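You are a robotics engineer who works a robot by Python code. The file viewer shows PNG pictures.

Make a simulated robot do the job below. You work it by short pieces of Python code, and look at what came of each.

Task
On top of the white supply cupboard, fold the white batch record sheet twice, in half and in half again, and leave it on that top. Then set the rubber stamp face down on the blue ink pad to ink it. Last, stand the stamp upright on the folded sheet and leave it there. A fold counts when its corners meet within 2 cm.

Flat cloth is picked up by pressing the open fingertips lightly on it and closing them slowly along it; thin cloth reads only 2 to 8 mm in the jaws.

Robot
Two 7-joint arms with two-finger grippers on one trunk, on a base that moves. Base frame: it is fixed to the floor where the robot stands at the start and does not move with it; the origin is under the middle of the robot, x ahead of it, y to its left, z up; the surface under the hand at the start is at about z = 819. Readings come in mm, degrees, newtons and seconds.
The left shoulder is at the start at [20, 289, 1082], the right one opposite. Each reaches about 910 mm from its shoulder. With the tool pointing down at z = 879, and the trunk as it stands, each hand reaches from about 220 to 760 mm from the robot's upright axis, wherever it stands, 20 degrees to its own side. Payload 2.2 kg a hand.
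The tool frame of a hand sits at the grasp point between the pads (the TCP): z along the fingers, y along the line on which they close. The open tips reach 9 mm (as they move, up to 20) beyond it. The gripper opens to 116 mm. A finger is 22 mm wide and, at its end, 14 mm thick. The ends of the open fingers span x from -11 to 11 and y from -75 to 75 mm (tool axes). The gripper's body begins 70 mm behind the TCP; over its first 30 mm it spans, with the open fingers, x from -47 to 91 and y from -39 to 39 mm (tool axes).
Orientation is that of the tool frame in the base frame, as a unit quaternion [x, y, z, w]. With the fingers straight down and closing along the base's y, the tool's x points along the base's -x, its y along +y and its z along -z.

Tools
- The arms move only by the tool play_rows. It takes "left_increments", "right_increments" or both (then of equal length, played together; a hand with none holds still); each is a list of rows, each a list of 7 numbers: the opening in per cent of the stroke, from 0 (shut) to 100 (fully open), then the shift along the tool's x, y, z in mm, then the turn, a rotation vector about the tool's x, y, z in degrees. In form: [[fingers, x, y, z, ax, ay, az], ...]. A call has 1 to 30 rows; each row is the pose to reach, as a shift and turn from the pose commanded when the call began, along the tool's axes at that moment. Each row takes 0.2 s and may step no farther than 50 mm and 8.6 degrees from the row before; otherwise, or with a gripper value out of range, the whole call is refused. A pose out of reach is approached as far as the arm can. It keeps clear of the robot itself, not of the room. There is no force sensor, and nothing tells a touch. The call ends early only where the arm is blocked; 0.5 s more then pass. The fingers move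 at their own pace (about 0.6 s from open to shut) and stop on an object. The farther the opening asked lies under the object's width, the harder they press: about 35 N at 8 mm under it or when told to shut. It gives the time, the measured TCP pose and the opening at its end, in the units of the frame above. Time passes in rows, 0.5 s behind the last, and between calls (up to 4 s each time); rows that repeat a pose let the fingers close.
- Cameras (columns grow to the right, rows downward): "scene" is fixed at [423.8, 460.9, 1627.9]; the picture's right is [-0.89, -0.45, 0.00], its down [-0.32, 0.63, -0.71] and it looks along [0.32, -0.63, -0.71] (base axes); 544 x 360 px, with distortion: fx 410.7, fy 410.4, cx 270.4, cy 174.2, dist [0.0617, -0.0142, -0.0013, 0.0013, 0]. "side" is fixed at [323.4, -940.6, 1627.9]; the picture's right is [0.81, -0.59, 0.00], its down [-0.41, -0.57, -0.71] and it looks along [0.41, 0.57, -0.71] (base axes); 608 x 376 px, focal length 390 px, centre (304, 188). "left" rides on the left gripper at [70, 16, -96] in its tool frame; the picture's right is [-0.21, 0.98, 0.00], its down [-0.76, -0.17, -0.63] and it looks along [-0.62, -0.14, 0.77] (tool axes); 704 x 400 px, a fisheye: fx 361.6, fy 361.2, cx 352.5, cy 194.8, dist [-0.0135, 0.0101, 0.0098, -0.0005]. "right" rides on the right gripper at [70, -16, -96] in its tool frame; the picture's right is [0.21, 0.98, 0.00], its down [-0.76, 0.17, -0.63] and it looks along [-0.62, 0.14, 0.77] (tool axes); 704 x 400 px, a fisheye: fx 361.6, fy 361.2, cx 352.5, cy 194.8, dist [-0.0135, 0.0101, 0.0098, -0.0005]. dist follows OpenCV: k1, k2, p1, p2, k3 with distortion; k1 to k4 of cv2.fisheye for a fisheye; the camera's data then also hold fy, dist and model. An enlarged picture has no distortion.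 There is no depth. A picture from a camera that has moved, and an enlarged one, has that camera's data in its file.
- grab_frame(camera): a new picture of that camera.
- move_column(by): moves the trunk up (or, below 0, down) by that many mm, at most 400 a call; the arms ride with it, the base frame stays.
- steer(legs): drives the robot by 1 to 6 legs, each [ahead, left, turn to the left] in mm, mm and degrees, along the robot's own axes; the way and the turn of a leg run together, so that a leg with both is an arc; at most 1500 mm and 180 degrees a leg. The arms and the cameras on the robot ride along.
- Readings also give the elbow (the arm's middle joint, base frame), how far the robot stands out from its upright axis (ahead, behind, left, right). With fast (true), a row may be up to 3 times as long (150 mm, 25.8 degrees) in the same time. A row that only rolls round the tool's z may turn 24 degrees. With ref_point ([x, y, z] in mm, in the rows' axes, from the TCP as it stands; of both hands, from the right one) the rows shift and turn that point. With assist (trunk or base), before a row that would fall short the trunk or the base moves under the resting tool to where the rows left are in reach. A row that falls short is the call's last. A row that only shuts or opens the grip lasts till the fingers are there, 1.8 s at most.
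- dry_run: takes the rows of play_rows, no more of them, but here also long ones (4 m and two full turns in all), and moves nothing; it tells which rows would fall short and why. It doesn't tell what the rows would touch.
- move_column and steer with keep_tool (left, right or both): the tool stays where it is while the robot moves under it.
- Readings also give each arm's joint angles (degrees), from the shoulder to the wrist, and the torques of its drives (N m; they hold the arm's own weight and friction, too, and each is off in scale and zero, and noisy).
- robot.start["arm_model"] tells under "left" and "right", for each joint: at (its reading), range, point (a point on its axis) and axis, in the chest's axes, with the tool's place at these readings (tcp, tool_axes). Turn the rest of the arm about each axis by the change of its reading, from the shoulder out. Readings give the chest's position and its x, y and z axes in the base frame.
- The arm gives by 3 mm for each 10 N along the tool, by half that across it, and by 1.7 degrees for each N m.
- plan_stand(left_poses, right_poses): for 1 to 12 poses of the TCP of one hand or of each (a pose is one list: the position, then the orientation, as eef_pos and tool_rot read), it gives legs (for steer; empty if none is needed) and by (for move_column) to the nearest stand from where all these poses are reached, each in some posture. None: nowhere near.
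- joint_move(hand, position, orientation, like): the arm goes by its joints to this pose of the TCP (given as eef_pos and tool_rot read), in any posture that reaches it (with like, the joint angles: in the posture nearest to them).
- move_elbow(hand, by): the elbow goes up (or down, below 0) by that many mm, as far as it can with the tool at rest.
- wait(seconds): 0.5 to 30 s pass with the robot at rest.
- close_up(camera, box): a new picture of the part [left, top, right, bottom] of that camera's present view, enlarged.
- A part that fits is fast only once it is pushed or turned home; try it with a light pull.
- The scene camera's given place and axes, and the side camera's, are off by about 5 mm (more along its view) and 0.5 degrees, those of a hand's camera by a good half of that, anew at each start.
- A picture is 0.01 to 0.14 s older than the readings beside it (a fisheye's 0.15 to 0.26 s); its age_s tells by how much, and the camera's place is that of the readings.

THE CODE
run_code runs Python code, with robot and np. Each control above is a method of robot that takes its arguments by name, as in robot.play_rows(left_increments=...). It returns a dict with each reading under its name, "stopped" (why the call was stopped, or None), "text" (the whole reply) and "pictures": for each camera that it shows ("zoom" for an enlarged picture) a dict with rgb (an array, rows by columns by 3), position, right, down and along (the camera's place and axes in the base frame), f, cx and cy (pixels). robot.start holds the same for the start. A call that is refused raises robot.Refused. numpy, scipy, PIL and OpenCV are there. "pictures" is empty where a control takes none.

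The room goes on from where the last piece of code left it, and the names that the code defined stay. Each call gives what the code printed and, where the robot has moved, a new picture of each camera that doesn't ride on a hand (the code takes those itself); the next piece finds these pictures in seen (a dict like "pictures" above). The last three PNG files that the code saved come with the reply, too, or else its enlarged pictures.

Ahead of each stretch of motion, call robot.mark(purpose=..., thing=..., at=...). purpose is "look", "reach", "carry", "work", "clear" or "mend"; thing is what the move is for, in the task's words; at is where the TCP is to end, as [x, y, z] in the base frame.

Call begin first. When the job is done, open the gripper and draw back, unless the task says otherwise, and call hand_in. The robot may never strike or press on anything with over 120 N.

Request:
begin()

```text
The code runs in /workdir/runs/start0.
clock: 0.0
left_eef_pos: [500.2, 107.9, 1120.2]
left_tool_rot: [0.0, 1.0, 0.001, 0.001]
left_finger_gap: 114.5
left_joint angles: [155.4, -4.4, 24.1, 82.8, -6.4, -72.9, 25.6]
left_joint torques: [19.71, 9.27, 2.07, -10.86, -0.08, 0.09, 0.08]
left_elbow: [197.4, 247.3, 1397.6]
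right_eef_pos: [454.1, -303.8, 1082.0]
right_tool_rot: [0.0, 1.0, 0.001, -0.001]
right_finger_gap: 114.3
right_joint angles: [165.6, -0.8, -3.0, 104.4, 1.8, -61.1, -3.6]
right_joint torques: [18.17, 0.96, -0.34, -9.66, -0.12, -0.04, -0.09]
right_elbow: [143.1, -287.1, 1428.0]
trunk travel left (down, up): [-225.0, 265.0]
robot x, y, heading: [-1.6, -0.5, 0.2]
stands out: [552.0, 297.0, 349.0, 380.0]
chest position: [3.7, -0.5, 1080.1]
chest axes: [[1.0, 0.0, -0.0035], [0.0, 1.0, 0.0009], [0.0035, -0.0009, 1.0]]
at 0 s; pictures: scene, side
```

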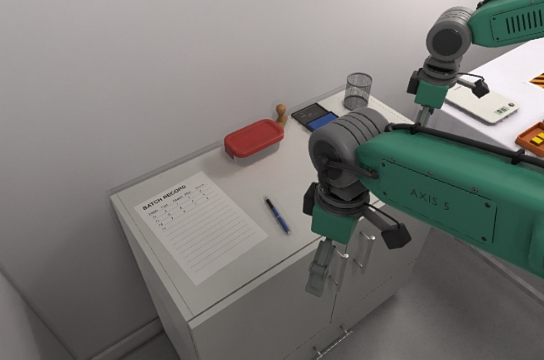

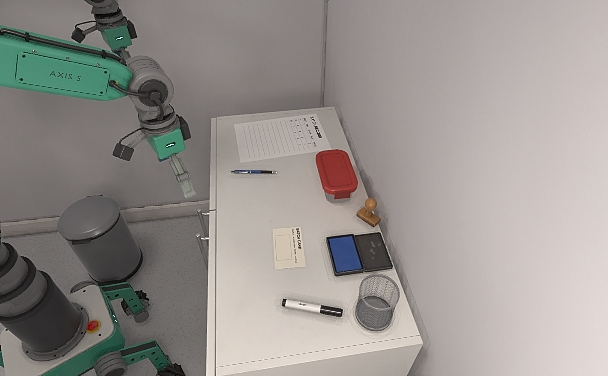

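```python
import json
print(robot.start.keys())
print({k:v for k,v in robot.start.items() if k not in ('pictures','text')})
for k,p in robot.start['pictures'].items():
    print(k,{a:b for a,b in p.items() if a!='rgb'})
from PIL import Image
def save(p,name,s=1):
    im=Image.fromarray(np.asarray(p['rgb']).astype(np.uint8))
    if s!=1: im=im.resize((im.width*s,im.height*s),Image.LANCZOS)
    im.save(name)
z1=robot.close_up(camera='scene',box=[100,140,310,320])['pictures']['zoom']
z2=robot.close_up(camera='side',box=[200,90,380,210])['pictures']['zoom']
z3=robot.close_up(camera='side',box=[290,170,430,300])['pictures']['zoom']
for i,z in enumerate([z1,z2,z3]):
    print({a:b for a,b in z.items() if a!='rgb'},z['rgb'].shape); save(z,f'z{i+1}.png')
```

```text
dict_keys(['stopped', 'text', 'clock', 'left_eef_pos', 'left_tool_rot', 'left_finger_gap', 'left_joint angles', 'left_joint torques', 'left_elbow', 'right_eef_pos', 'right_tool_rot', 'right_finger_gap', 'right_joint angles', 'right_joint torques', 'right_elbow', 'trunk travel left (down, up)', 'robot x, y, heading', 'stands out', 'chest position', 'chest axes', 'pictures', 'arm_model'])
{'stopped': None, 'clock': 0.0, 'left_eef_pos': [500.2, 107.9, 1120.2], 'left_tool_rot': [0.0, 1.0, 0.001, 0.001], 'left_finger_gap': 114.5, 'left_joint angles': [155.4, -4.4, 24.1, 82.8, -6.4, -72.9, 25.6], 'left_joint torques': [19.71, 9.27, 2.07, -10.86, -0.08, 0.09, 0.08], 'left_elbow': [197.4, 247.3, 1397.6], 'right_eef_pos': [454.1, -303.8, 1082.0], 'right_tool_rot': [0.0, 1.0, 0.001, -0.001], 'right_finger_gap': 114.3, 'right_joint angles': [165.6, -0.8, -3.0, 104.4, 1.8, -61.1, -3.6], 'right_joint torques': [18.17, 0.96, -0.34, -9.66, -0.12, -0.04, -0.09], 'right_elbow': [143.1, -287.1, 1428.0], 'trunk travel left (down, up)':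 [-225.0, 265.0], 'robot x, y, heading': [-1.6, -0.5, 0.2], 'stands out': [552.0, 297.0, 349.0, 380.0], 'chest position': [3.7, -0.5, 1080.1], 'chest axes': [[1.0, 0.0, -0.0035], [0.0, 1.0, 0.0009], [0.0035, -0.0009, 1.0]], 'arm_model': {'left': {'at': [155.44, -4.43, 24.09, 82.82, -6.41, -72.91, 25.64], 'range': [[-66.0, 170.0], [-23.0, 147.0], [-147.0, 147.0], [2.0, 144.0], [-164.0, 164.0], [-115.0, 115.0], [-172.0, 172.0]], 'point': [[16.2, 216.6, 0.9], [16.2, 289.5, 0.8], [61.1, 281.2, 100.0], [191.5, 249.0, 318.8], [293.9, 203.7, 317.6], [491.2, 109.2, 251.7], [491.5, 109.2, 196.7]], 'axis': [[0.0, -1.0, 0.0009], [-0.911, 0.0004, 0.4124], [-0.4112, 0.0764, -0.9083], [0.401, 0.9101, -0.105], [-0.8636, 0.4137, 0.2882], [-0.4326, -0.9016, -0.002], [-0.0062, 0.0008, 1.0]], 'slides': [False, False, False, False, False, False, False], 'tcp': [492.5, 109.1, 44.1], 'tool_axes': [[-1.0, -0.0001, -0.0062], [-0.0001, 1.0, -0.0008], [0.0062, -0.0008, -1.0]]}, 'right': {'at': [165.62, -0.84, -3.02, 104.43, 1.77, -61.11, -3.56], 'range': [[-66.0, 170.0], [-23.0, 147.0], [-147.0, 147.0], [2.0, 144.0], [-164.0, 164.0], [-115.0, 115.0], [-172.0, 172.0]], 'point': [[16.2, -214.7, 1.3], [16.2, -287.6, 1.4], [42.9, -285.9, 107.2], [135.6, -283.6, 346.6], [244.8, -289.5, 322.7], [445.2, -302.1, 213.6], [445.5, -302.2, 158.6]], 'axis': [[0.0, -1.0, 0.0009], [0.9695, -0.0002, -0.2449], [0.2449, 0.0155, 0.9694], [0.0476, 0.9985, -0.0279], [0.8768, -0.0551, -0.4777], [-0.0623, -0.9981, 0.0008], [0.0061, -0.0012, -1.0]], 'slides': [False, False, False, False, False, False, False], 'tcp': [446.4, -302.4, 5.9], 'tool_axes': [[-1.0, 0.0001, -0.0061], [0.0001, 1.0, -0.0012], [0.0061, -0.0012, -1.0]]}}}
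scene {'position': array([ 423.8,  460.9, 1627.9]), 'right': array([-0.8913, -0.4533,  0.    ]), 'down': array([-0.3207,  0.6306, -0.7067]), 'along': array([ 0.3204, -0.6299, -0.7075]), 'f': 410.7, 'cx': 270.4, 'cy': 174.2, 'fy': 410.4, 'dist': array([ 0.0617, -0.0142, -0.0013,  0.0013,  0.    ]), 'model': 'radial', 'age_s': 0.061}
right {'position': array([ 384. , -319.5, 1178.2]), 'right': array([-0.2136,  0.9769,  0.0018]), 'down': array([0.7575, 0.1645, 0.6317]), 'along': array([ 0.6169,  0.1363, -0.7752]), 'f': 361.6, 'cx': 352.5, 'cy': 194.8, 'fy': 361.2, 'dist': array([-0.0135,  0.0101,  0.0098, -0.0005]), 'model': 'fisheye', 'age_s': 0.186}
left {'position': array([ 430.4,  121. , 1217.2]), 'right': array([ 2.143e-01,  9.767e-01, -6.000e-04]), 'down': array([ 0.7579, -0.1659,  0.6309]), 'along': array([ 0.6161, -0.1356, -0.7758]), 'f': 361.6, 'cx': 352.5, 'cy': 194.8, 'fy': 361.2, 'dist': array([-0.0135,  0.0101,  0.0098, -0.0005]), 'model': 'fisheye', 'age_s': 0.175}
side {'position': array([ 323.4, -940.6, 1627.9]), 'right': array([ 0.8109, -0.5852,  0.    ]), 'down': array([-0.4137, -0.5733, -0.7072]), 'along': array([ 0.4139,  0.5735, -0.707 ]), 'f': 389.7, 'cx': 304.0, 'cy': 188.0, 'age_s': 0.084}
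{'position': array([ 423.8,  460.9, 1627.9]), 'right': array([-0.8913, -0.4533,  0.    ]), 'down': array([-0.3207,  0.6306, -0.7067]), 'along': array([ 0.3204, -0.6299, -0.7075]), 'f': 822.1, 'cx': 401.3, 'cy': 68.3, 'age_s': 0.061} (358, 544, 3)
{'position': array([ 323.4, -940.6, 1627.9]), 'right': array([ 0.8109, -0.5852,  0.    ]), 'down': array([-0.4137, -0.5733, -0.7072]), 'along': array([ 0.4139,  0.5735, -0.707 ]), 'f': 1221.0, 'cx': 347.9, 'cy': 307.1, 'age_s': 0.084} (376, 608, 3)
{'position': array([ 323.4, -940.6, 1627.9]), 'right': array([ 0.8109, -0.5852,  0.    ]), 'down': array([-0.4137, -0.5733, -0.7072]), 'along': array([ 0.4139,  0.5735, -0.707 ]), 'f': 1127.1, 'cx': 142.0, 'cy': 52.1, 'age_s': 0.084} (376, 608, 3)
at 0 s; pictures: z1.png, z2.png, z3.png
```

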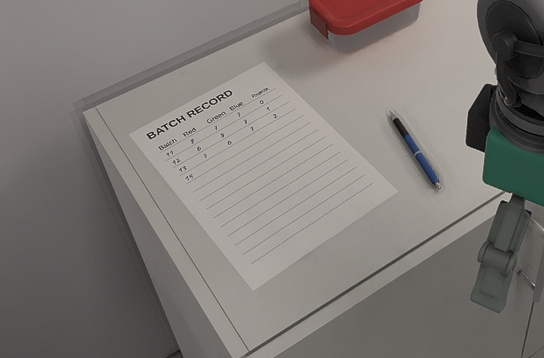

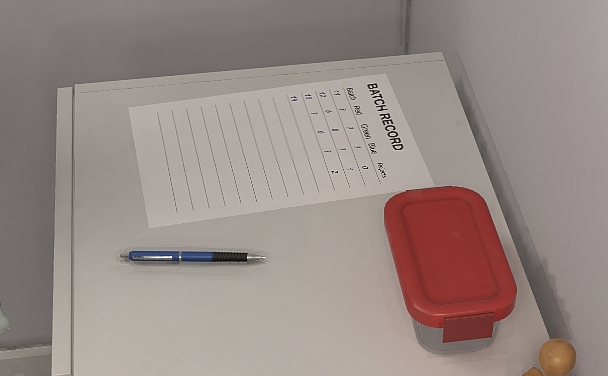

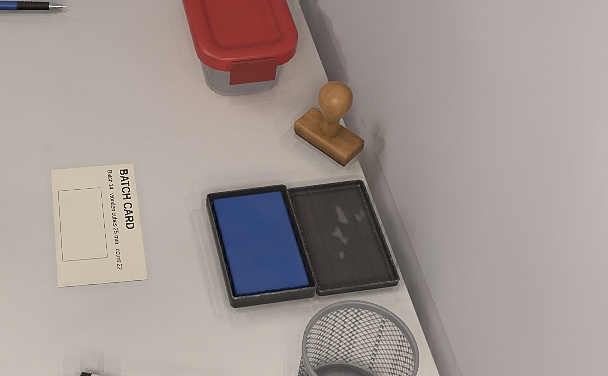

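```python
import cv2
from scipy.spatial.transform import Rotation as Rot
np.set_printoptions(precision=1,suppress=True)
def ray(p,u,v):
    fy=p.get('fy',p['f'])
    K=np.array([[p['f'],0,p['cx']],[0,fy,p['cy']],[0,0,1]],float)
    pt=np.array([[[u,v]]],float)
    m=p.get('model')
    if m=='fisheye': x,y=cv2.fisheye.undistortPoints(pt,K,np.array(p['dist'],float))[0,0]
    elif m=='radial': x,y=cv2.undistortPoints(pt,K,np.array(p['dist'],float))[0,0]
    else: x,y=(u-p['cx'])/p['f'],(v-p['cy'])/fy
    d=x*np.array(p['right'])+y*np.array(p['down'])+np.array(p['along'])
    return np.array(p['position'],float),d/np.linalg.norm(d)
def onz(p,u,v,z):
    o,d=ray(p,u,v); return o+d*(z-o[2])/d[2]
def tri(*obs):
    A=np.zeros((3,3));b=np.zeros(3);rs=[]
    for p,u,v in obs:
        o,d=ray(p,u,v);M=np.eye(3)-np.outer(d,d);A+=M;b+=M@o;rs.append((o,M))
    X=np.linalg.solve(A,b)
    return X,[round(float(np.linalg.norm(M@(X-o))),1) for o,M in rs]
def proj(p,X):
    X=np.atleast_2d(np.array(X,float))-np.array(p['position'])
    C=np.stack([X@np.array(p['right']),X@np.array(p['down']),X@np.array(p['along'])],1)
    fy=p.get('fy',p['f'])
    K=np.array([[p['f'],0,p['cx']],[0,fy,p['cy']],[0,0,1]],float)
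    m=p.get('model')
    if m=='fisheye': return cv2.fisheye.projectPoints(C[:,None],np.zeros(3),np.zeros(3),K,np.array(p['dist'],float))[0][:,0]
    D=np.array(p['dist'],float) if m=='radial' else np.zeros(5)
    return cv2.projectPoints(C,np.zeros(3),np.zeros(3),K,D)[0][:,0]
print('sheet')
for n,a,b in [('far-left',(129,133),(385,74)),('far-right',(265,62),(435,186)),('near-right',(398,192),(148,227)),('near-left',(252,291),(128,107))]:
    print(n,tri((z1,*a),(z2,*b)),onz(z1,*a,819),onz(z2,*b,819))
print('pen',tri((z1,389,111),(z2,267,259)),tri((z1,439,189),(z2,120,255)))
print('cupboard', tri((z1,83,112),(z2,443,52)))
S=robot.start['pictures']
print([onz(S['side'],*a,819) for a in [(334,107),(211,118),(423,343),(217,366),(208,366)]])
save(S['left'],'l.png');save(S['right'],'r.png')
z4=robot.close_up(camera='scene',box=[210,60,390,180])['pictures']['zoom'];save(z4,'z4.png')
```

```text
sheet
far-left (array([1055. ,    2.2,  815.8]), [2.3, 2.3]) [1049.6    5.   819. ] [1055.3    0.1  819. ]
far-right (array([ 974.1, -190. ,  813.8]), [3.8, 3.8]) [ 966.  -183.8  819. ] [ 974.7 -193.   819. ]
near-right (array([700.7, -71.8, 815.6]), [1.6, 1.6]) [697.9 -69.1 819. ] [700.9 -75.  819. ]
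near-left (array([782.7, 120.2, 816. ]), [1.6, 1.6]) [779.6 121.9 819. ] [782.7 117.  819. ]
pen (array([ 771.1, -183.1,  817. ]), [1.6, 1.6]) (array([656.9, -95.9, 819.1]), [1.3, 1.3])
cupboard (array([1137.8,   -0.8,  813.8]), [4.1, 4.1])
[array([1135.6,   -5.2,  819. ]), array([734.4, 197.7, 819. ]), array([ 730.2, -804.1,  819. ]), array([ 357.9, -593.3,  819. ]), array([ 343.2, -582.7,  819. ])]
at 0 s; pictures: l.png, r.png, z4.png
```

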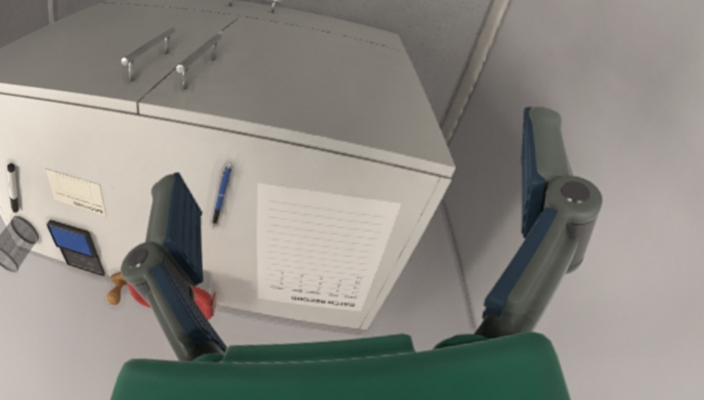

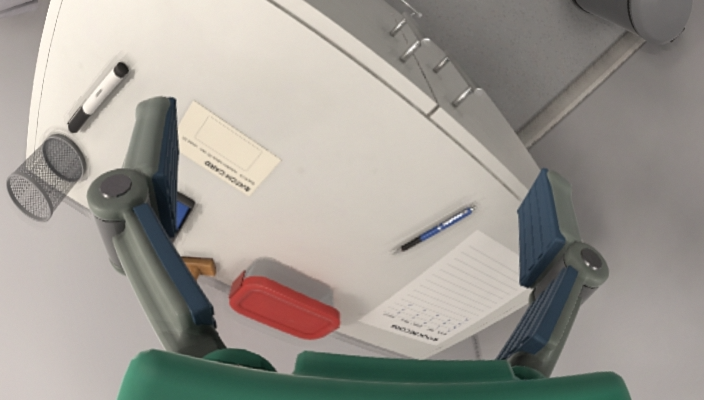

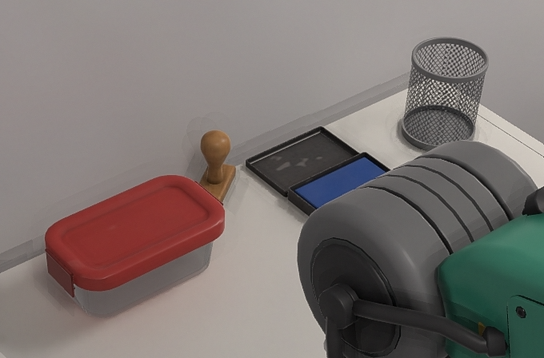

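```python
th=np.radians(-25.4)
U=np.array([np.cos(th),np.sin(th),0]);V=np.array([-np.sin(th),np.cos(th),0]);Z=np.array([0,0,1.])
def uv(X): X=np.array(X); return np.array([X@U,X@V,X[2]])
def W(u,v,z): return u*U+v*V+z*Z
X,e=tri((z3,336,97),(z4,215,145));print('ball',X,uv(X),e)
X,e=tri((z3,361,181),(z4,246,162));print('lid corner',X,uv(X),e)
X,e=tri((z3,399,282),(z4,323,126));print('lid corner',X,uv(X),e)
sd=S['side'];sc=S['scene']
for n,a in dict(wallL1=(0,237),wallL2=(205,214),bin=(118,283),wheel1=(138,320),wheel2=(178,375)).items():
    print(n,uv(onz(sd,*a,0)))
print('bin top',uv(onz(sd,89,218,400)),uv(onz(sd,89,218,300)))
print('cup',[uv(onz(sd,*a,817)) for a in [(334,107),(211,118),(423,343),(217,366),(208,366)]])
for a in [(55,30),(110,190)]: pass
print('sheet',[uv(x) for x in [(1055,2.2,816),(974,-190,816),(700.7,-71.8,816),(782.7,120.2,816)]])
z5=robot.close_up(camera='side',box=[0,180,260,376])['pictures']['zoom'];save(z5,'z5.png')
z6=robot.close_up(camera='left',box=[230,150,470,340])['pictures']['zoom'];save(z6,'z6.png')
z7=robot.close_up(camera='side',box=[345,185,405,235])['pictures']['zoom'];save(z7,'z7.png')
```

```text
ball [ 869.6 -480.4  874.3] [991.6 -60.9 874.3] [3.4, 3.4]
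lid corner [ 858.  -536.4  818.9] [1005.2 -116.5  818.9] [3.0, 3.0]
lid corner [ 808.2 -634.3  820.2] [1002.2 -226.3  820.2] [2.8, 2.8]
wallL1 [-644.9  821.4    0. ]
wallL2 [413.9 789.5   0. ]
bin [  5.7 422.7   0. ]
wheel1 [120.6 212.8  -0. ]
wheel2 [304.4 -56.9   0. ]
bin top [ 10.9 485.3 400. ] [-44.8 582.7 300. ]
cup [array([1028.9,  485.4,  817. ]), array([578.3, 496.6, 817. ]), array([1005.3, -412.4,  817. ]), array([ 577.5, -381.6,  817. ]), array([ 559.6, -378.3,  817. ])]
sheet [array([952.1, 454.5, 816. ]), array([961.3, 246.1, 816. ]), array([663.8, 235.7, 816. ]), array([655.5, 444.3, 816. ])]
at 0 s; pictures: z5.png, z6.png, z7.png
```

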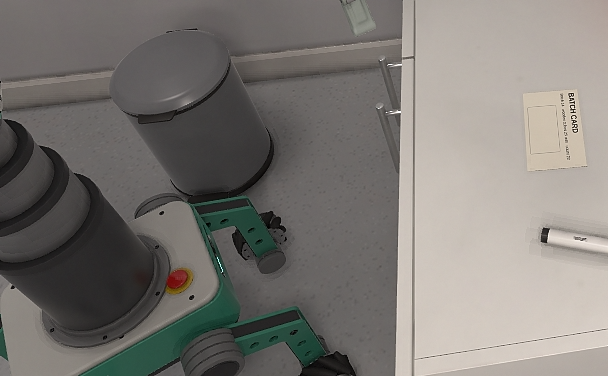

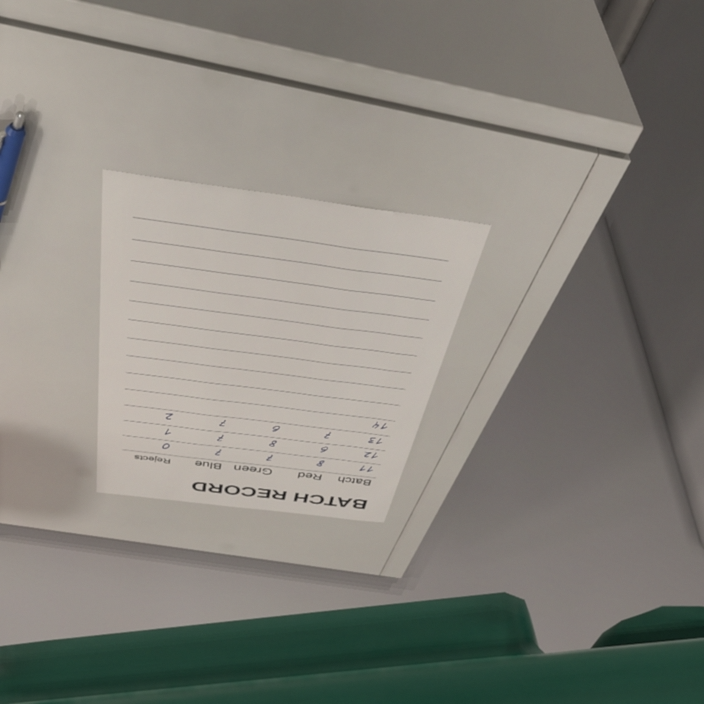

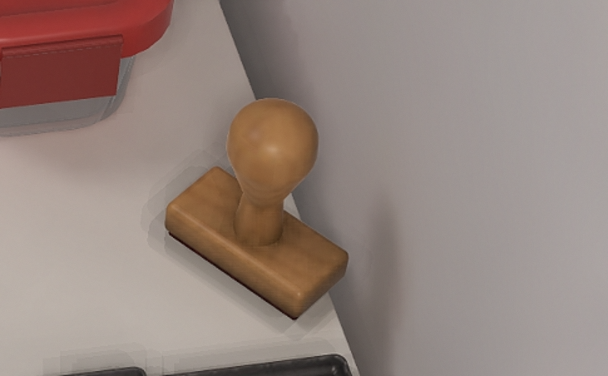

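```python
for n,a,z in [('bin front',(225,197),0),('bin r',(273,147),0),('bin fl',(178,190),0),('bin fr',(258,182),0),('FL wheel',(262,240),60),('FL leg tip',(272,272),150),('FL leg tip',(272,272),200),('FR wheel',(330,372),100),('FL wheel front',(287,235),70)]:
    X=onz(z5,*a,z);print(n,X,uv(X))
for z in (300,350,400):
    print(z,[uv(onz(z5,*a,z)) for a in [(110,85),(231,60),(190,31),(155,120)]])
# handles
print('handle',uv(tri((sd,199,213),(S['left'],181,69))[0]),uv(tri((sd,198,237),(S['left'],125,62))[0]))
def Rtool(xd,zd):
    zd=np.array(zd,float);zd/=np.linalg.norm(zd);xd=np.array(xd,float);xd-=zd*(xd@zd);xd/=np.linalg.norm(xd)
    return Rot.from_matrix(np.stack([xd,np.cross(zd,xd),zd],1))
def pose(p,R): return [*map(float,p),*map(float,R.as_quat())]
for uu in (945,):
  L=[pose(W(uu,435,822),Rtool(V,-Z)),pose(W(660,425,822),Rtool(V,-Z))]
  Rr=[pose(W(uu,265,822),Rtool(-V,-Z)),pose(W(660,255,822),Rtool(-V,-Z))]
  r=robot.plan_stand(left_poses=L,right_poses=Rr);print(r['text'])
  r=robot.plan_stand(left_poses=L);print(r['text'])
  r=robot.plan_stand(right_poses=Rr);print(r['text'])
```

```text
bin front [184.2 382.9   0. ] [  2.1 424.9   0. ]
bin r [332.3 459.7   0. ] [103.  557.8   0. ]
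bin fl [ 95.2 471.6   0. ] [-116.3  466.9    0. ]
bin fr [264.9 377.7   0. ] [ 77.3 454.8   0. ]
FL wheel [223.1 172.1  60. ] [127.7 251.2  60. ]
FL leg tip [221.2  24.5 150. ] [189.3 117.  150. ]
FL leg tip [224.6  -8.2 200. ] [206.4  89.  200. ]
FR wheel [ 238.4 -211.8  100. ] [306.2 -89.1 100. ]
FL wheel front [274.1 144.   70. ] [185.8 247.6  70. ]
300 [array([-174.7,  569.3,  300. ]), array([ 87.6, 599.1, 300. ]), array([-25.7, 716.7, 300. ]), array([-51.2, 445.2, 300. ])]
350 [array([-141.9,  521.1,  350. ]), array([110.5, 549.7, 350. ]), array([  1.5, 663. , 350. ]), array([-23.1, 401.6, 350. ])]
400 [array([-109.1,  472.9,  400. ]), array([133.3, 500.4, 400. ]), array([ 28.7, 609.2, 400. ]), array([  5. , 358.1, 400. ])]
handle [529.3  93.1 763.8] [527.    0.3 766.7]
legs: None
by: None
legs: [[225.0, 0.0, 0.0], [0.0, 0.0, -90.0]]
by: 0.0
legs: [[300.0, 150.0, 0.0], [0.0, 0.0, 15.0]]
by: 0.0
at 0 s; pictures: scene, side
```

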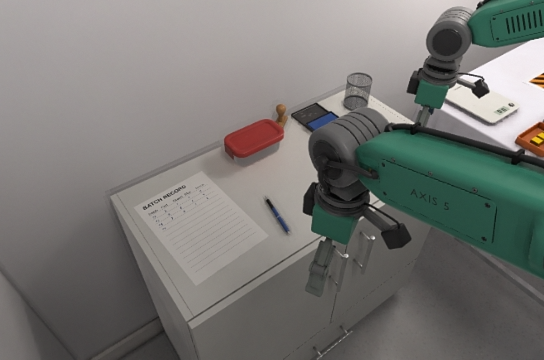

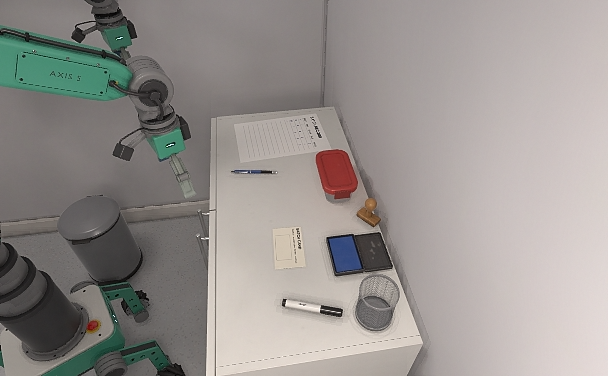

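```python
from scipy.optimize import least_squares
AM=robot.start['arm_model']
def fk(h,q):
    m=AM[h];R=np.eye(3);t=np.zeros(3);pts=[]
    for i in range(7):
        p=np.array(m['point'][i]);a=np.array(m['axis'][i]);a=a/np.linalg.norm(a)
        pts.append(R@p+t)
        Ri=Rot.from_rotvec(a*np.radians(q[i]-m['at'][i])).as_matrix()
        t=R@(p-Ri@p)+t;R=R@Ri
    return R@np.array(m['tcp'])+t,R@np.array(m['tool_axes']).T,pts
for e in (2,10,20,30,40,60):
    q=list(AM['left']['at']);q[3]=e
    p,R,pts=fk('left',q);print(e,np.linalg.norm(pts[5]-pts[1]),np.linalg.norm(p-pts[5]))
# base side cylinders, symmetric assumption
for z in (100,150,200,250,300):
    print(z,onz(z5,160,197,z),onz(z5,212,372,z),'| tips',onz(z5,271,262,z),'| legs',onz(z5,245,197,z),onz(z5,297,310,z),'|body',onz(z5,185,203,z),onz(z5,225,290,z))
# bin bottom circle
P=np.array([onz(z5,*a,0)[:2] for a in [(178,190),(200,198),(225,197),(245,191),(258,182),(270,165),(273,147)]])
r=least_squares(lambda x:np.linalg.norm(P-x[:2],axis=1)-x[2],[200,500,120]);print(r.x,r.fun)
a=robot.close_up(camera='side',box=[60,260,200,376])['pictures']['zoom'];save(a,'a.png')
b=robot.close_up(camera='scene',box=[280,180,420,360])['pictures']['zoom'];save(b,'b.png')
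c=robot.close_up(camera='side',box=[110,110,230,210])['pictures']['zoom'];save(c,'c.png')
```

```text
2 701.0069439977775 207.60409437195594
10 702.8086846171379 207.60409437195594
20 700.2540141681687 207.604094371956
30 692.3785433964644 207.6040943719559
40 679.24250622678 207.60409437195597
60 637.6302813379772 207.60409437195602
100 [ 70.1 390.1 100. ] [ 51.1 -76.7 100. ] | tips [223.9  80.9 100. ] | legs [230.4 274.4 100. ] [231.  -54.7 100. ] |body [112.9 339.8 100. ] [123.3  75.9 100. ]
150 [ 78.4 346.5 150. ] [  60. -105.  150.] | tips [227.1  47.5 150. ] | legs [233.5 234.6 150. ] [234.  -83.7 150. ] |body [119.8 297.9 150. ] [129.8  42.6 150. ]
200 [ 86.7 303.  200. ] [  68.9 -133.3  200. ] | tips [230.4  14.  200. ] | legs [236.5 194.9 200. ] [ 237.1 -112.7  200. ] |body [126.6 256.  200. ] [136.4   9.4 200. ]
250 [ 95.  259.4 250. ] [  77.9 -161.5  250. ] | tips [233.7 -19.4 250. ] | legs [239.5 155.1 250. ] [ 240.1 -141.7  250. ] |body [133.5 214.1 250. ] [142.9 -23.9 250. ]
300 [103.3 215.9 300. ] [  86.8 -189.8  300. ] | tips [236.9 -52.8 300. ] | legs [242.6 115.4 300. ] [ 243.1 -170.7  300. ] |body [140.4 172.2 300. ] [149.5 -57.2 300. ]
[219.1 495.3 121.8] [ 4.3 -5.1 -4.2  3.   4.4  0.7 -3.2]
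at 0 s; pictures: a.png, b.png, c.png
```

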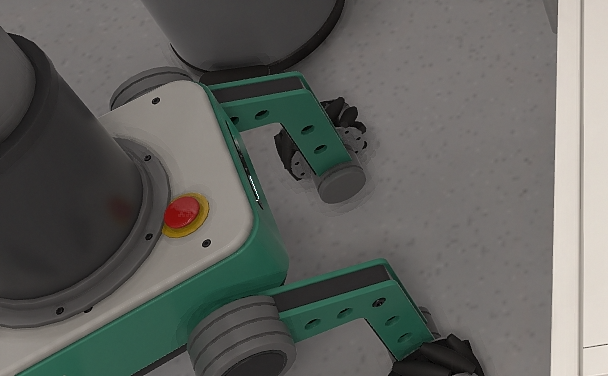

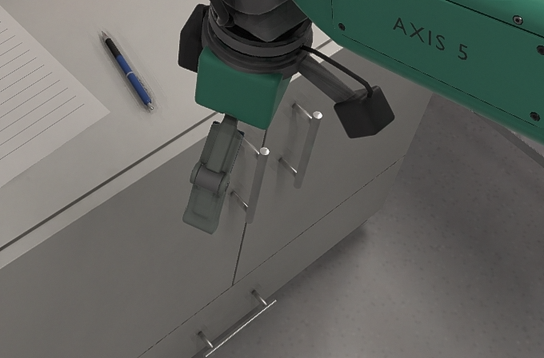

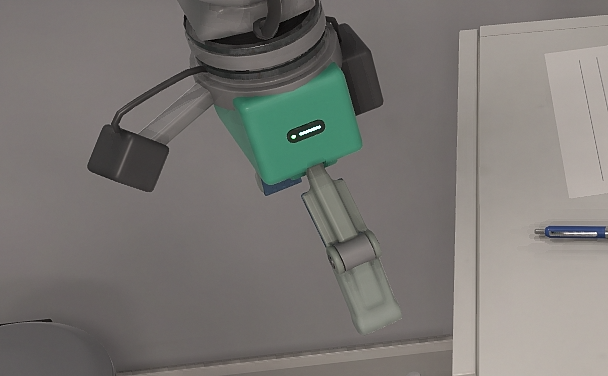

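```python
C=np.mean([(1055,2.2,0),(974,-190,0),(700.7,-71.8,0),(782.7,120.2,0)],0)
ang=np.radians(-23.3);A=np.array([np.cos(ang),np.sin(ang),0]);B=np.array([-np.sin(ang),np.cos(ang),0])
goal=W(192,174,0);hd=-16.0
f=np.array([np.cos(np.radians(hd)),np.sin(np.radians(hd)),0]);l=np.array([-f[1],f[0],0])
for s in (1,-1):
    sh=goal+20*f+s*289*l;print(np.linalg.norm((C+s*80*B-sh)[:2]))
for c in [(297,-220),(297,220),(-155,225),(-297,225)]:
    X=goal+c[0]*f+c[1]*l;print(uv(X),np.linalg.norm(X[:2]-[219,495])-125)
d=goal[:2]-np.array([-1.6,-0.5]);turn=hd-0.2
aa=np.arctan2(d[1],d[0])-np.radians(0.2)-np.radians(turn)/2
Ln=np.linalg.norm(d)/np.sinc(np.radians(turn)/2/np.pi)
leg=[float(Ln*np.cos(aa)),float(Ln*np.sin(aa)),turn];print(leg,goal)
robot.mark(purpose='reach',thing='batch record sheet',at=[float(x) for x in C+80*B+[0,0,835]])
r=robot.steer(legs=[leg]);print(r['text']);last=r
print(r['pictures'].keys())
pl=robot.grab_frame(camera='left')['pictures']['left'];pr=robot.grab_frame(camera='right')['pictures']['right']
save(pl,'l.png',2);save(pr,'r.png',2)
```

```text
641.7886288397176
666.3864587377475
[520.9   5.5   0. ] 632.3551688646196
[449.1 439.6   0. ] 349.56169319392745
[  2.3 370.7   0. ] 46.25309687180206
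[-137.8  347.5    0. ] 104.5265421901614
[237.74368773575398, 109.29008264988065, -16.2] [248.1  74.8   0. ]
clock: 7.6
left_eef_pos: [738.5, 48.9, 1120.0]
left_tool_rot: [0.128, 0.992, 0.001, -0.001]
left_finger_gap: 114.5
left_joint angles: [155.4, -4.5, 24.1, 82.7, -6.4, -73.0, 25.7]
left_joint torques: [20.41, 9.1, 2.48, -9.99, -0.02, 0.11, 0.1]
left_elbow: [478.2, 260.6, 1398.4]
right_eef_pos: [590.7, -337.1, 1082.8]
right_tool_rot: [0.127, 0.992, -0.001, -0.002]
right_finger_gap: 114.3
right_joint angles: [165.6, -0.8, -3.0, 104.4, 1.8, -61.2, -3.6]
right_joint torques: [18.92, 0.72, -1.35, -9.15, -0.19, -0.09, -0.05]
right_elbow: [290.0, -239.1, 1426.4]
trunk travel left (down, up): [-225.0, 265.0]
robot x, y, heading: [224.5, 70.6, -14.4]
stands out: [553.0, 312.0, 350.0, 379.0]
chest position: [230.2, 70.8, 1081.3]
chest axes: [[0.9677, -0.2522, -0.0042], [0.2522, 0.9677, 0.0001], [0.0041, -0.0011, 1.0]]
stopped in leg 1: the robot was blocked; the commanded pose is now the measured one
dict_keys([])
at 8 s; pictures: scene, side, l.png, r.png
```

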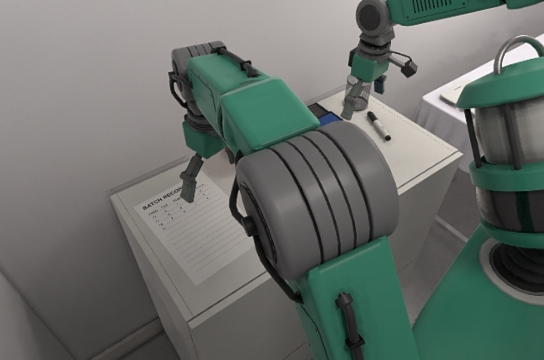

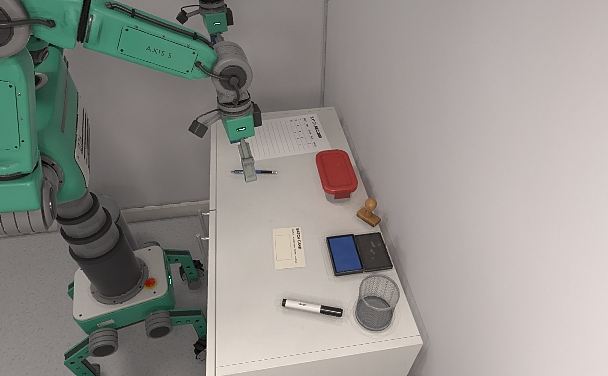

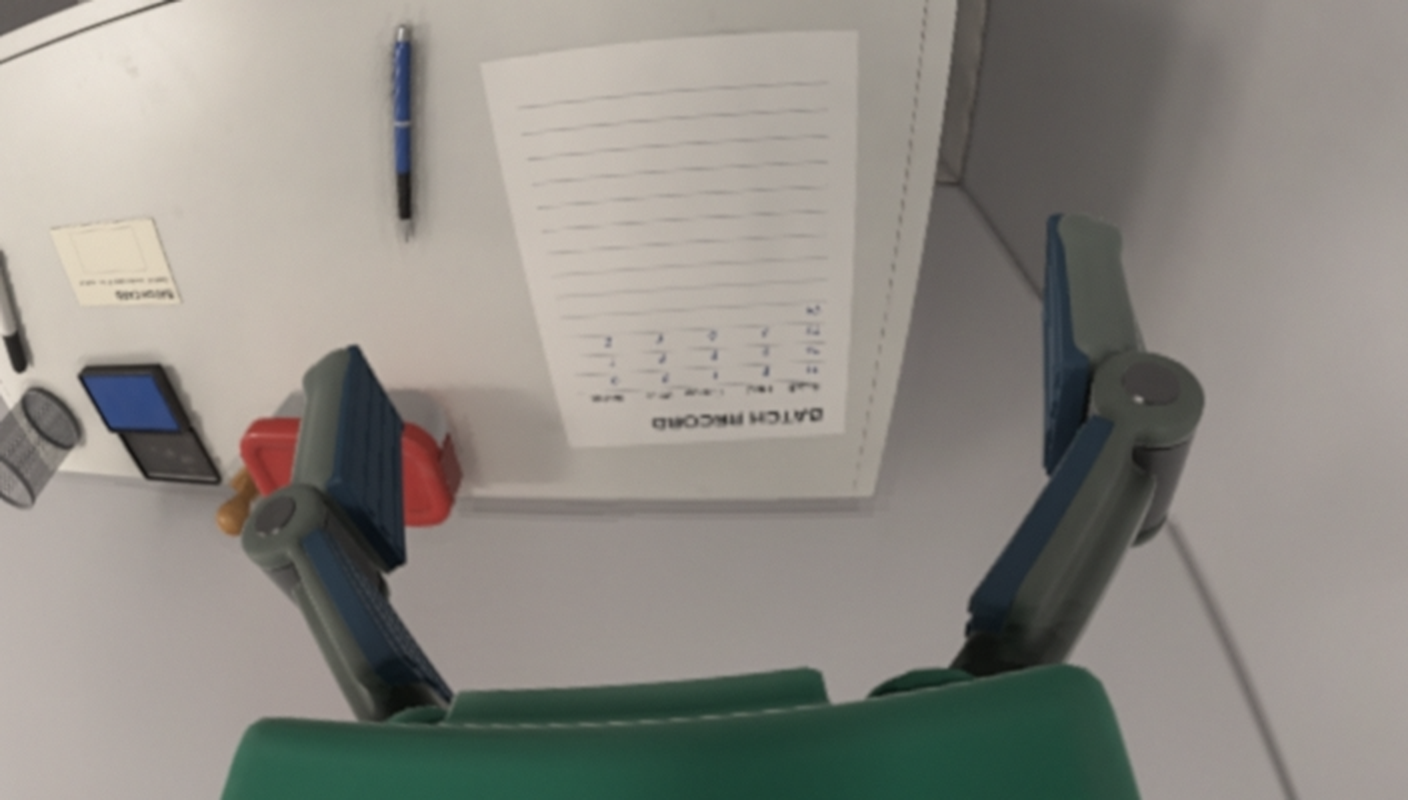

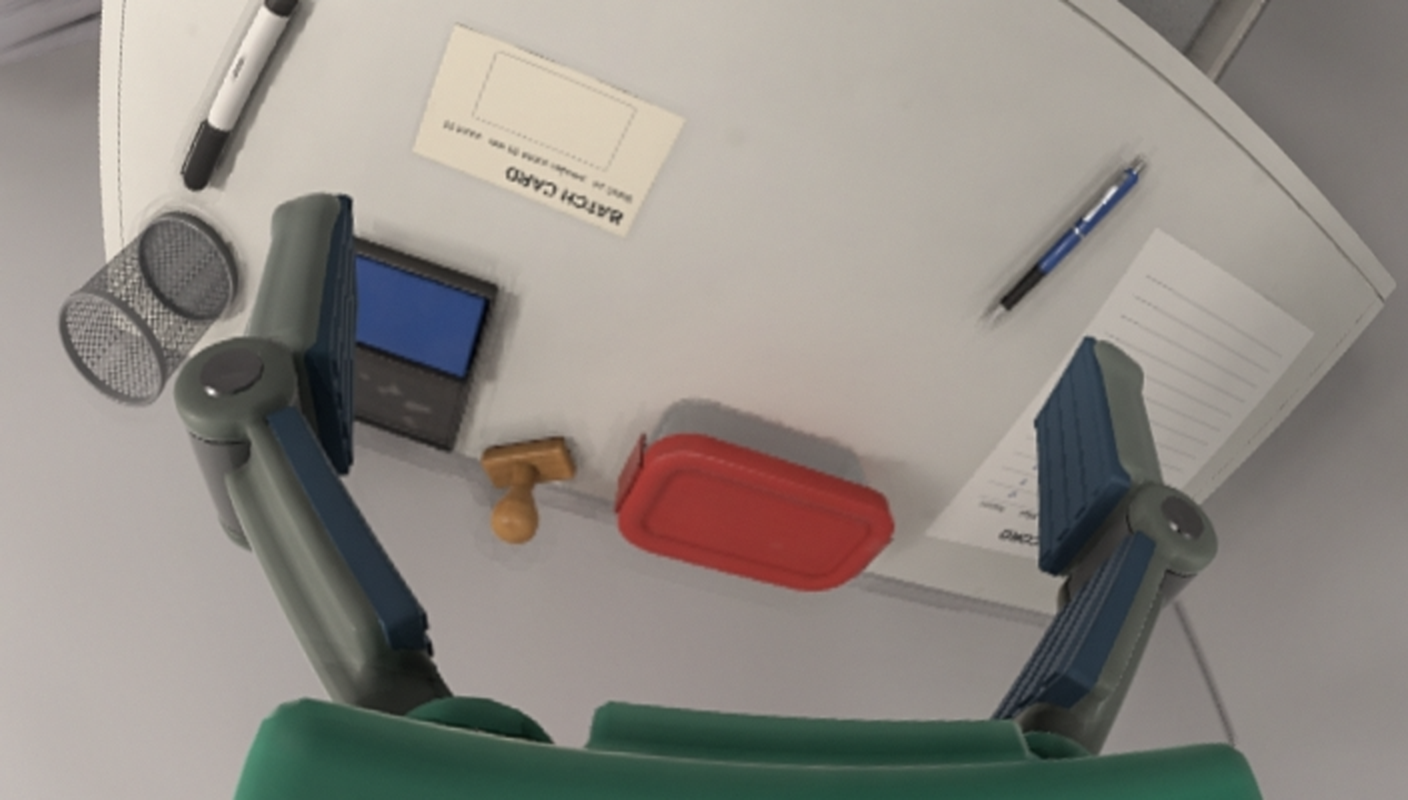

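```python
a=robot.close_up(camera='side',box=[40,180,260,376])['pictures']['zoom'];save(a,'a.png')
b=robot.close_up(camera='side',box=[150,290,240,376])['pictures']['zoom'];save(b,'b.png')
print(uv([224.5,70.6,0]))
print('FR wheel',uv(onz(sd,203,350,70)))
print('drawer handle',uv(tri((sc,350,330),(S['left'],232,3))[0]),uv(tri((sc,322,350),(S['left'],278,6))[0]))
obs=[[(z1,129,133),(z2,385,74),(z6,386,521),(pl,844/2,432/2)],
[(z1,265,62),(z2,435,186),(z6,97,492),(pl,570/2,448/2),(pr,926/2,535/2)],
[(z1,398,192),(z2,148,227),(z6,103,170),(pl,481/2,64/2),(pr,1157/2,228/2)],
[(z1,252,291),(z2,128,107),(z6,490,225),(pl,857/2,30/2),(pr,1313/2,335/2)]]
for o in obs:
    print(tri(*o)); print('   ',[onz(*k,818)[:2] for k in o])
```

```text
[172.5 160.1   0. ]
FR wheel [415.2  -5.3  70. ]
drawer handle [519.2  12.4 268.6] [510.2 145.3 310.2]
(array([1055. ,    4.4,  813.9]), [2.7, 3.7, 0.8, 4.4])
    [array([1050.4,    4.4]), array([1056.2,    1.2]), array([1048.3,    4.8]), array([1048. ,    9.2])]
(array([ 968.9, -184.2,  818.9]), [2.4, 10.2, 4.4, 1.2, 12.0])
    [array([ 966.7, -184.6]), array([ 975.5, -192.1]), array([ 968.6, -189. ]), array([ 968.1, -184. ]), array([ 971.5, -171.1])]
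(array([695.9, -69.2, 821.9]), [2.1, 8.2, 4.2, 0.9, 10.2])
    [array([698.2, -69.7]), array([701.4, -73.9]), array([698.5, -75.6]), array([696.9, -70.4]), array([692.5, -56.7])]
(array([775.9, 121.4, 823.2]), [2.9, 9.1, 4.4, 0.7, 10.9])
    [array([780. , 121.5]), array([783.3, 118.3]), array([779.4, 117.1]), array([776.8, 122.5]), array([775.2, 140.7])]
at 8 s; pictures: a.png, b.png
```

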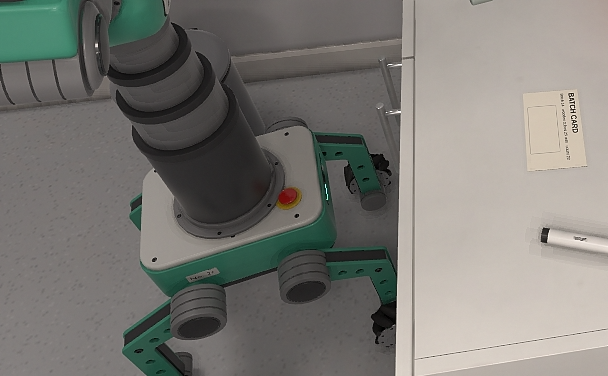

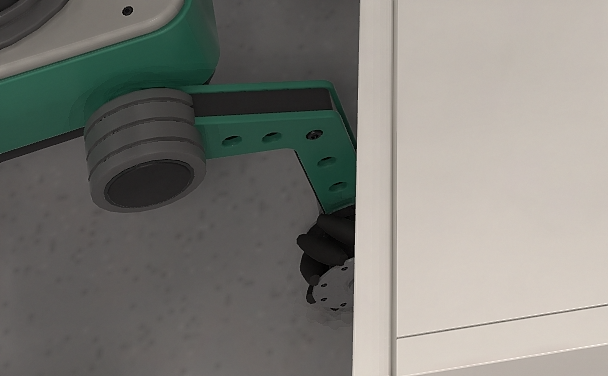

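```python
zl=robot.close_up(camera='left',box=[220,0,460,240])['pictures']['zoom'];save(zl,'zl.png')
zr=robot.close_up(camera='right',box=[440,70,700,300])['pictures']['zoom'];save(zr,'zr.png')
zr2=robot.close_up(camera='right',box=[150,0,380,290])['pictures']['zoom'];save(zr2,'zr2.png')
print(zl['rgb'].shape,zr['rgb'].shape,zr2['rgb'].shape)
```

```text
(704, 704, 3) (704, 704, 3) (704, 704, 3)
at 8 s; pictures: zl.png, zr.png, zr2.png
```

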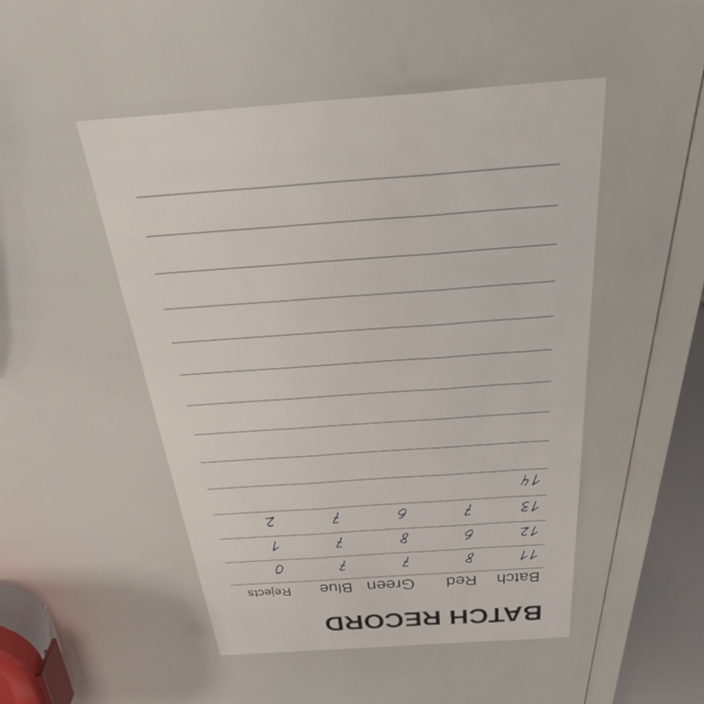

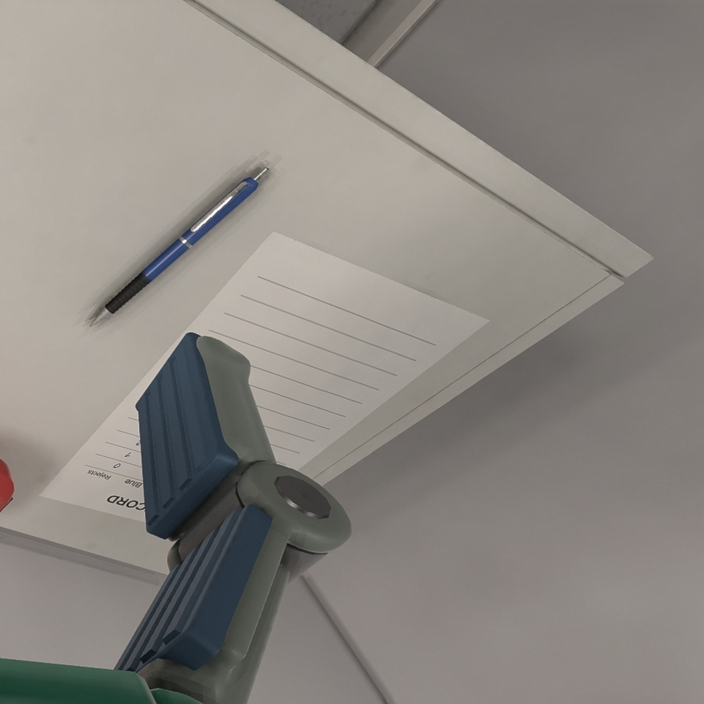

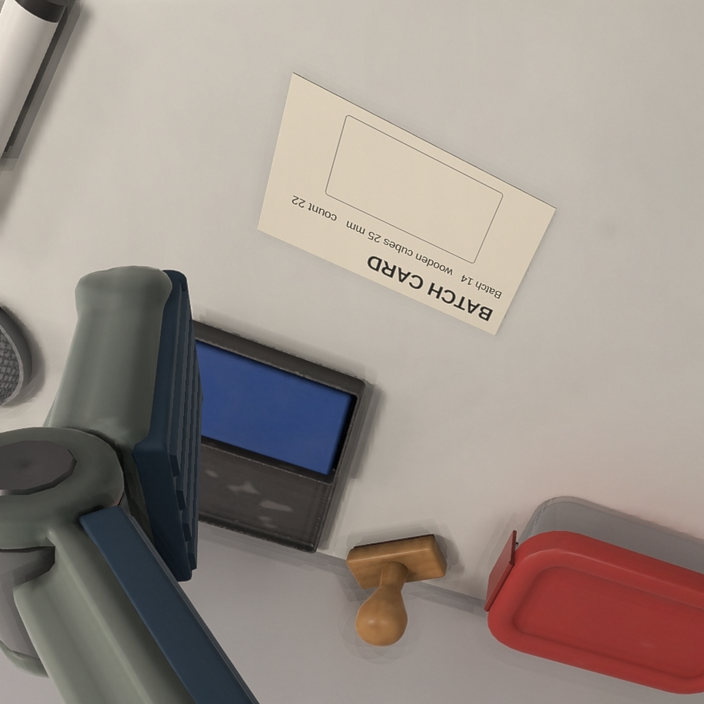

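```python
def tp(r,h): return np.array(r[h+'_eef_pos'],float),Rot.from_quat(r[h+'_tool_rot'])
st=robot.start
def tag(p,cam,r=None):
    p['cam']=cam; p['Rt']=tp(r,cam)[1].as_matrix() if cam in('left','right') else np.eye(3); return p
for p in (z1,z4,sc): tag(p,'scene')
for p in (z2,z3,z5,z7,sd): tag(p,'side')
for p in (z6,S['left']): tag(p,'left',st)
tag(S['right'],'right',st)
for p in (zl,pl): tag(p,'left',last)
for p in (zr,zr2,pr): tag(p,'right',last)
CAMS=['scene','side','left','right']
ERR={c:np.zeros(6) for c in CAMS}
def cor(p,E=None):
    e=(E or ERR)[p['cam']];Rt=p['Rt']
    dR=Rot.from_rotvec(Rt@np.radians(e[3:])).as_matrix()
    q=dict(p);q['position']=np.array(p['position'])+Rt@e[:3]
    for k in('right','down','along'): q[k]=dR@np.array(p[k])
    return q
OB={'FL':[(z1,129,133),(z2,385,74),(z6,386,521),(zl,569,636.5)],
'FR':[(z1,265,62),(z2,435,186),(z6,97,492),(zl,219,655),(zr,40,495)],
'NR':[(z1,398,192),(z2,148,227),(z6,103,170),(zl,76.5,122),(zr,274,232),(S['right'],477,231)],
'NL':[(z1,252,291),(z2,128,107),(z6,490,225),(zl,606,77.5),(zr,490,321)],
'c1':[(z3,51,170),(zr2,557,208),(pl,152/2,217/2),(S['right'],282,159),(S['left'],103,184)],
'c2':[(z3,133,164),(zr2,496,335),(pl,181/2,303/2),(S['right'],250,195),(S['left'],105,215)],
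'c3':[(z3,147,279),(zr2,258,229),(pl,78/2,305/2)],
'c4':[(z3,58,287),(zr2,293,73),(pl,51/2,229/2),(S['right'],191,101),(S['left'],46,168)],
'cupFL':[(z2,75,85),(z6,631,158),(zr,624,281)],
'cupBL':[(z1,83,112),(z2,443,52),(z6,402,578),(pl,874/2,495/2)],
'ball':[(z3,336,97),(z4,215,145),(z7,273,143),(zr2,381,620),(pl,234/2,517/2)]}
def BA(OB,flat):
    names=list(OB)
    x0=np.concatenate([np.zeros(24),[819]]+[tri(*OB[n])[0] for n in names])
    def un(x): return {c:x[6*i:6*i+6] for i,c in enumerate(CAMS)},x[24],{n:x[25+3*i:28+3*i] for i,n in enumerate(names)}
    def res(x):
        E,zt,P=un(x);r=[]
        for c in CAMS:
            s=1 if c in('scene','side') else .6
            r+=list(E[c][:3]/(4*s))+list(E[c][3:]/(.4*s))
        for n in names:
            for p,u,v in OB[n]: r+=list((proj(cor(p,E),P[n])[0]-[u,v])/1.0)
            if n in flat: r.append((P[n][2]-zt)/.4)
        r.append((zt-819)/3)
        return np.array(r)
    o=least_squares(res,x0,loss='soft_l1');print('rms',np.sqrt(np.mean(o.fun**2)))
    return un(o.x)
flat=['FL','FR','NR','NL','c1','c2','c3','c4','cupFL','cupBL']
E,zt,P=BA(OB,flat);ERR.update(E)
np.set_printoptions(precision=2,suppress=True)
print(E,zt);print(P)
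for a,b in [('FL','FR'),('FR','NR'),('NR','NL'),('NL','FL')]: print(np.linalg.norm(P[a]-P[b]))
for n in OB: print(n,[ (proj(cor(p),P[n])[0]-[u,v]).round(1).tolist() for p,u,v in OB[n]])
```

```text
rms 1.0699623581976299
{'scene': array([-1.29, -0.98,  3.06, -0.18,  0.02,  0.73]), 'side': array([17.24,  4.59, -4.71,  0.18,  0.03,  0.84]), 'left': array([-4.33,  1.82, -0.97,  0.26, -0.15, -0.61]), 'right': array([-14.32,  -0.54,   5.16,   0.13,  -0.25,   0.02])} 822.7971319113632
{'FL': array([1052.95,   11.57,  822.75]), 'FR': array([ 974.92, -181.7 ,  822.78]), 'NR': array([703.52, -70.38, 823.21]), 'NL': array([781.48, 122.05, 823.15]), 'c1': array([ 645.31, -352.08,  822.58]), 'c2': array([ 710.87, -388.96,  822.7 ]), 'c3': array([ 649.54, -499.39,  822.89]), 'c4': array([ 584.09, -463.07,  822.8 ]), 'cupFL': array([751.64, 196.87, 822.62]), 'cupBL': array([1133.48,    9.22,  822.71]), 'ball': array([ 873.99, -472.72,  882.35])}
208.4210521032179
293.34376720574147
207.61749722057996
293.0907068429218
FL [[-0.5, 1.7], [-0.4, -0.2], [-0.2, 0.5], [-0.4, 0.1]]
FR [[-0.7, -0.4], [-0.8, -0.2], [0.6, -0.9], [-0.6, 0.5], [-0.4, 0.2]]
NR [[0.1, -0.7], [1.8, 0.0], [1.4, -1.4], [-0.1, -0.0], [-0.9, 0.1], [1.0, -1.4]]
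NL [[1.1, -0.3], [1.0, 0.3], [2.2, -1.0], [0.1, 0.3], [-0.6, -0.5]]
c1 [[-0.3, -0.6], [0.0, -0.1], [-0.3, 0.2], [-0.3, 0.9], [-2.6, 0.3]]
c2 [[-0.2, -1.1], [-0.4, -0.8], [-0.1, -0.0], [-0.5, 1.5], [1.7, 0.9]]
c3 [[0.5, 0.1], [0.1, -0.4], [0.7, 0.1]]
c4 [[0.1, 0.1], [-0.1, 0.3], [-1.5, -0.2], [1.4, -0.7], [0.1, 0.5]]
cupFL [[-0.1, -0.1], [-0.4, -0.0], [0.6, 0.7]]
cupBL [[-0.6, -0.1], [-1.9, 0.3], [0.0, 0.2], [-1.1, 1.7]]
ball [[-0.5, 1.4], [0.6, 0.3], [0.2, 0.1], [1.2, 0.7], [-1.2, 1.2]]
at 8 s; pictures: none, as the robot has not moved
```

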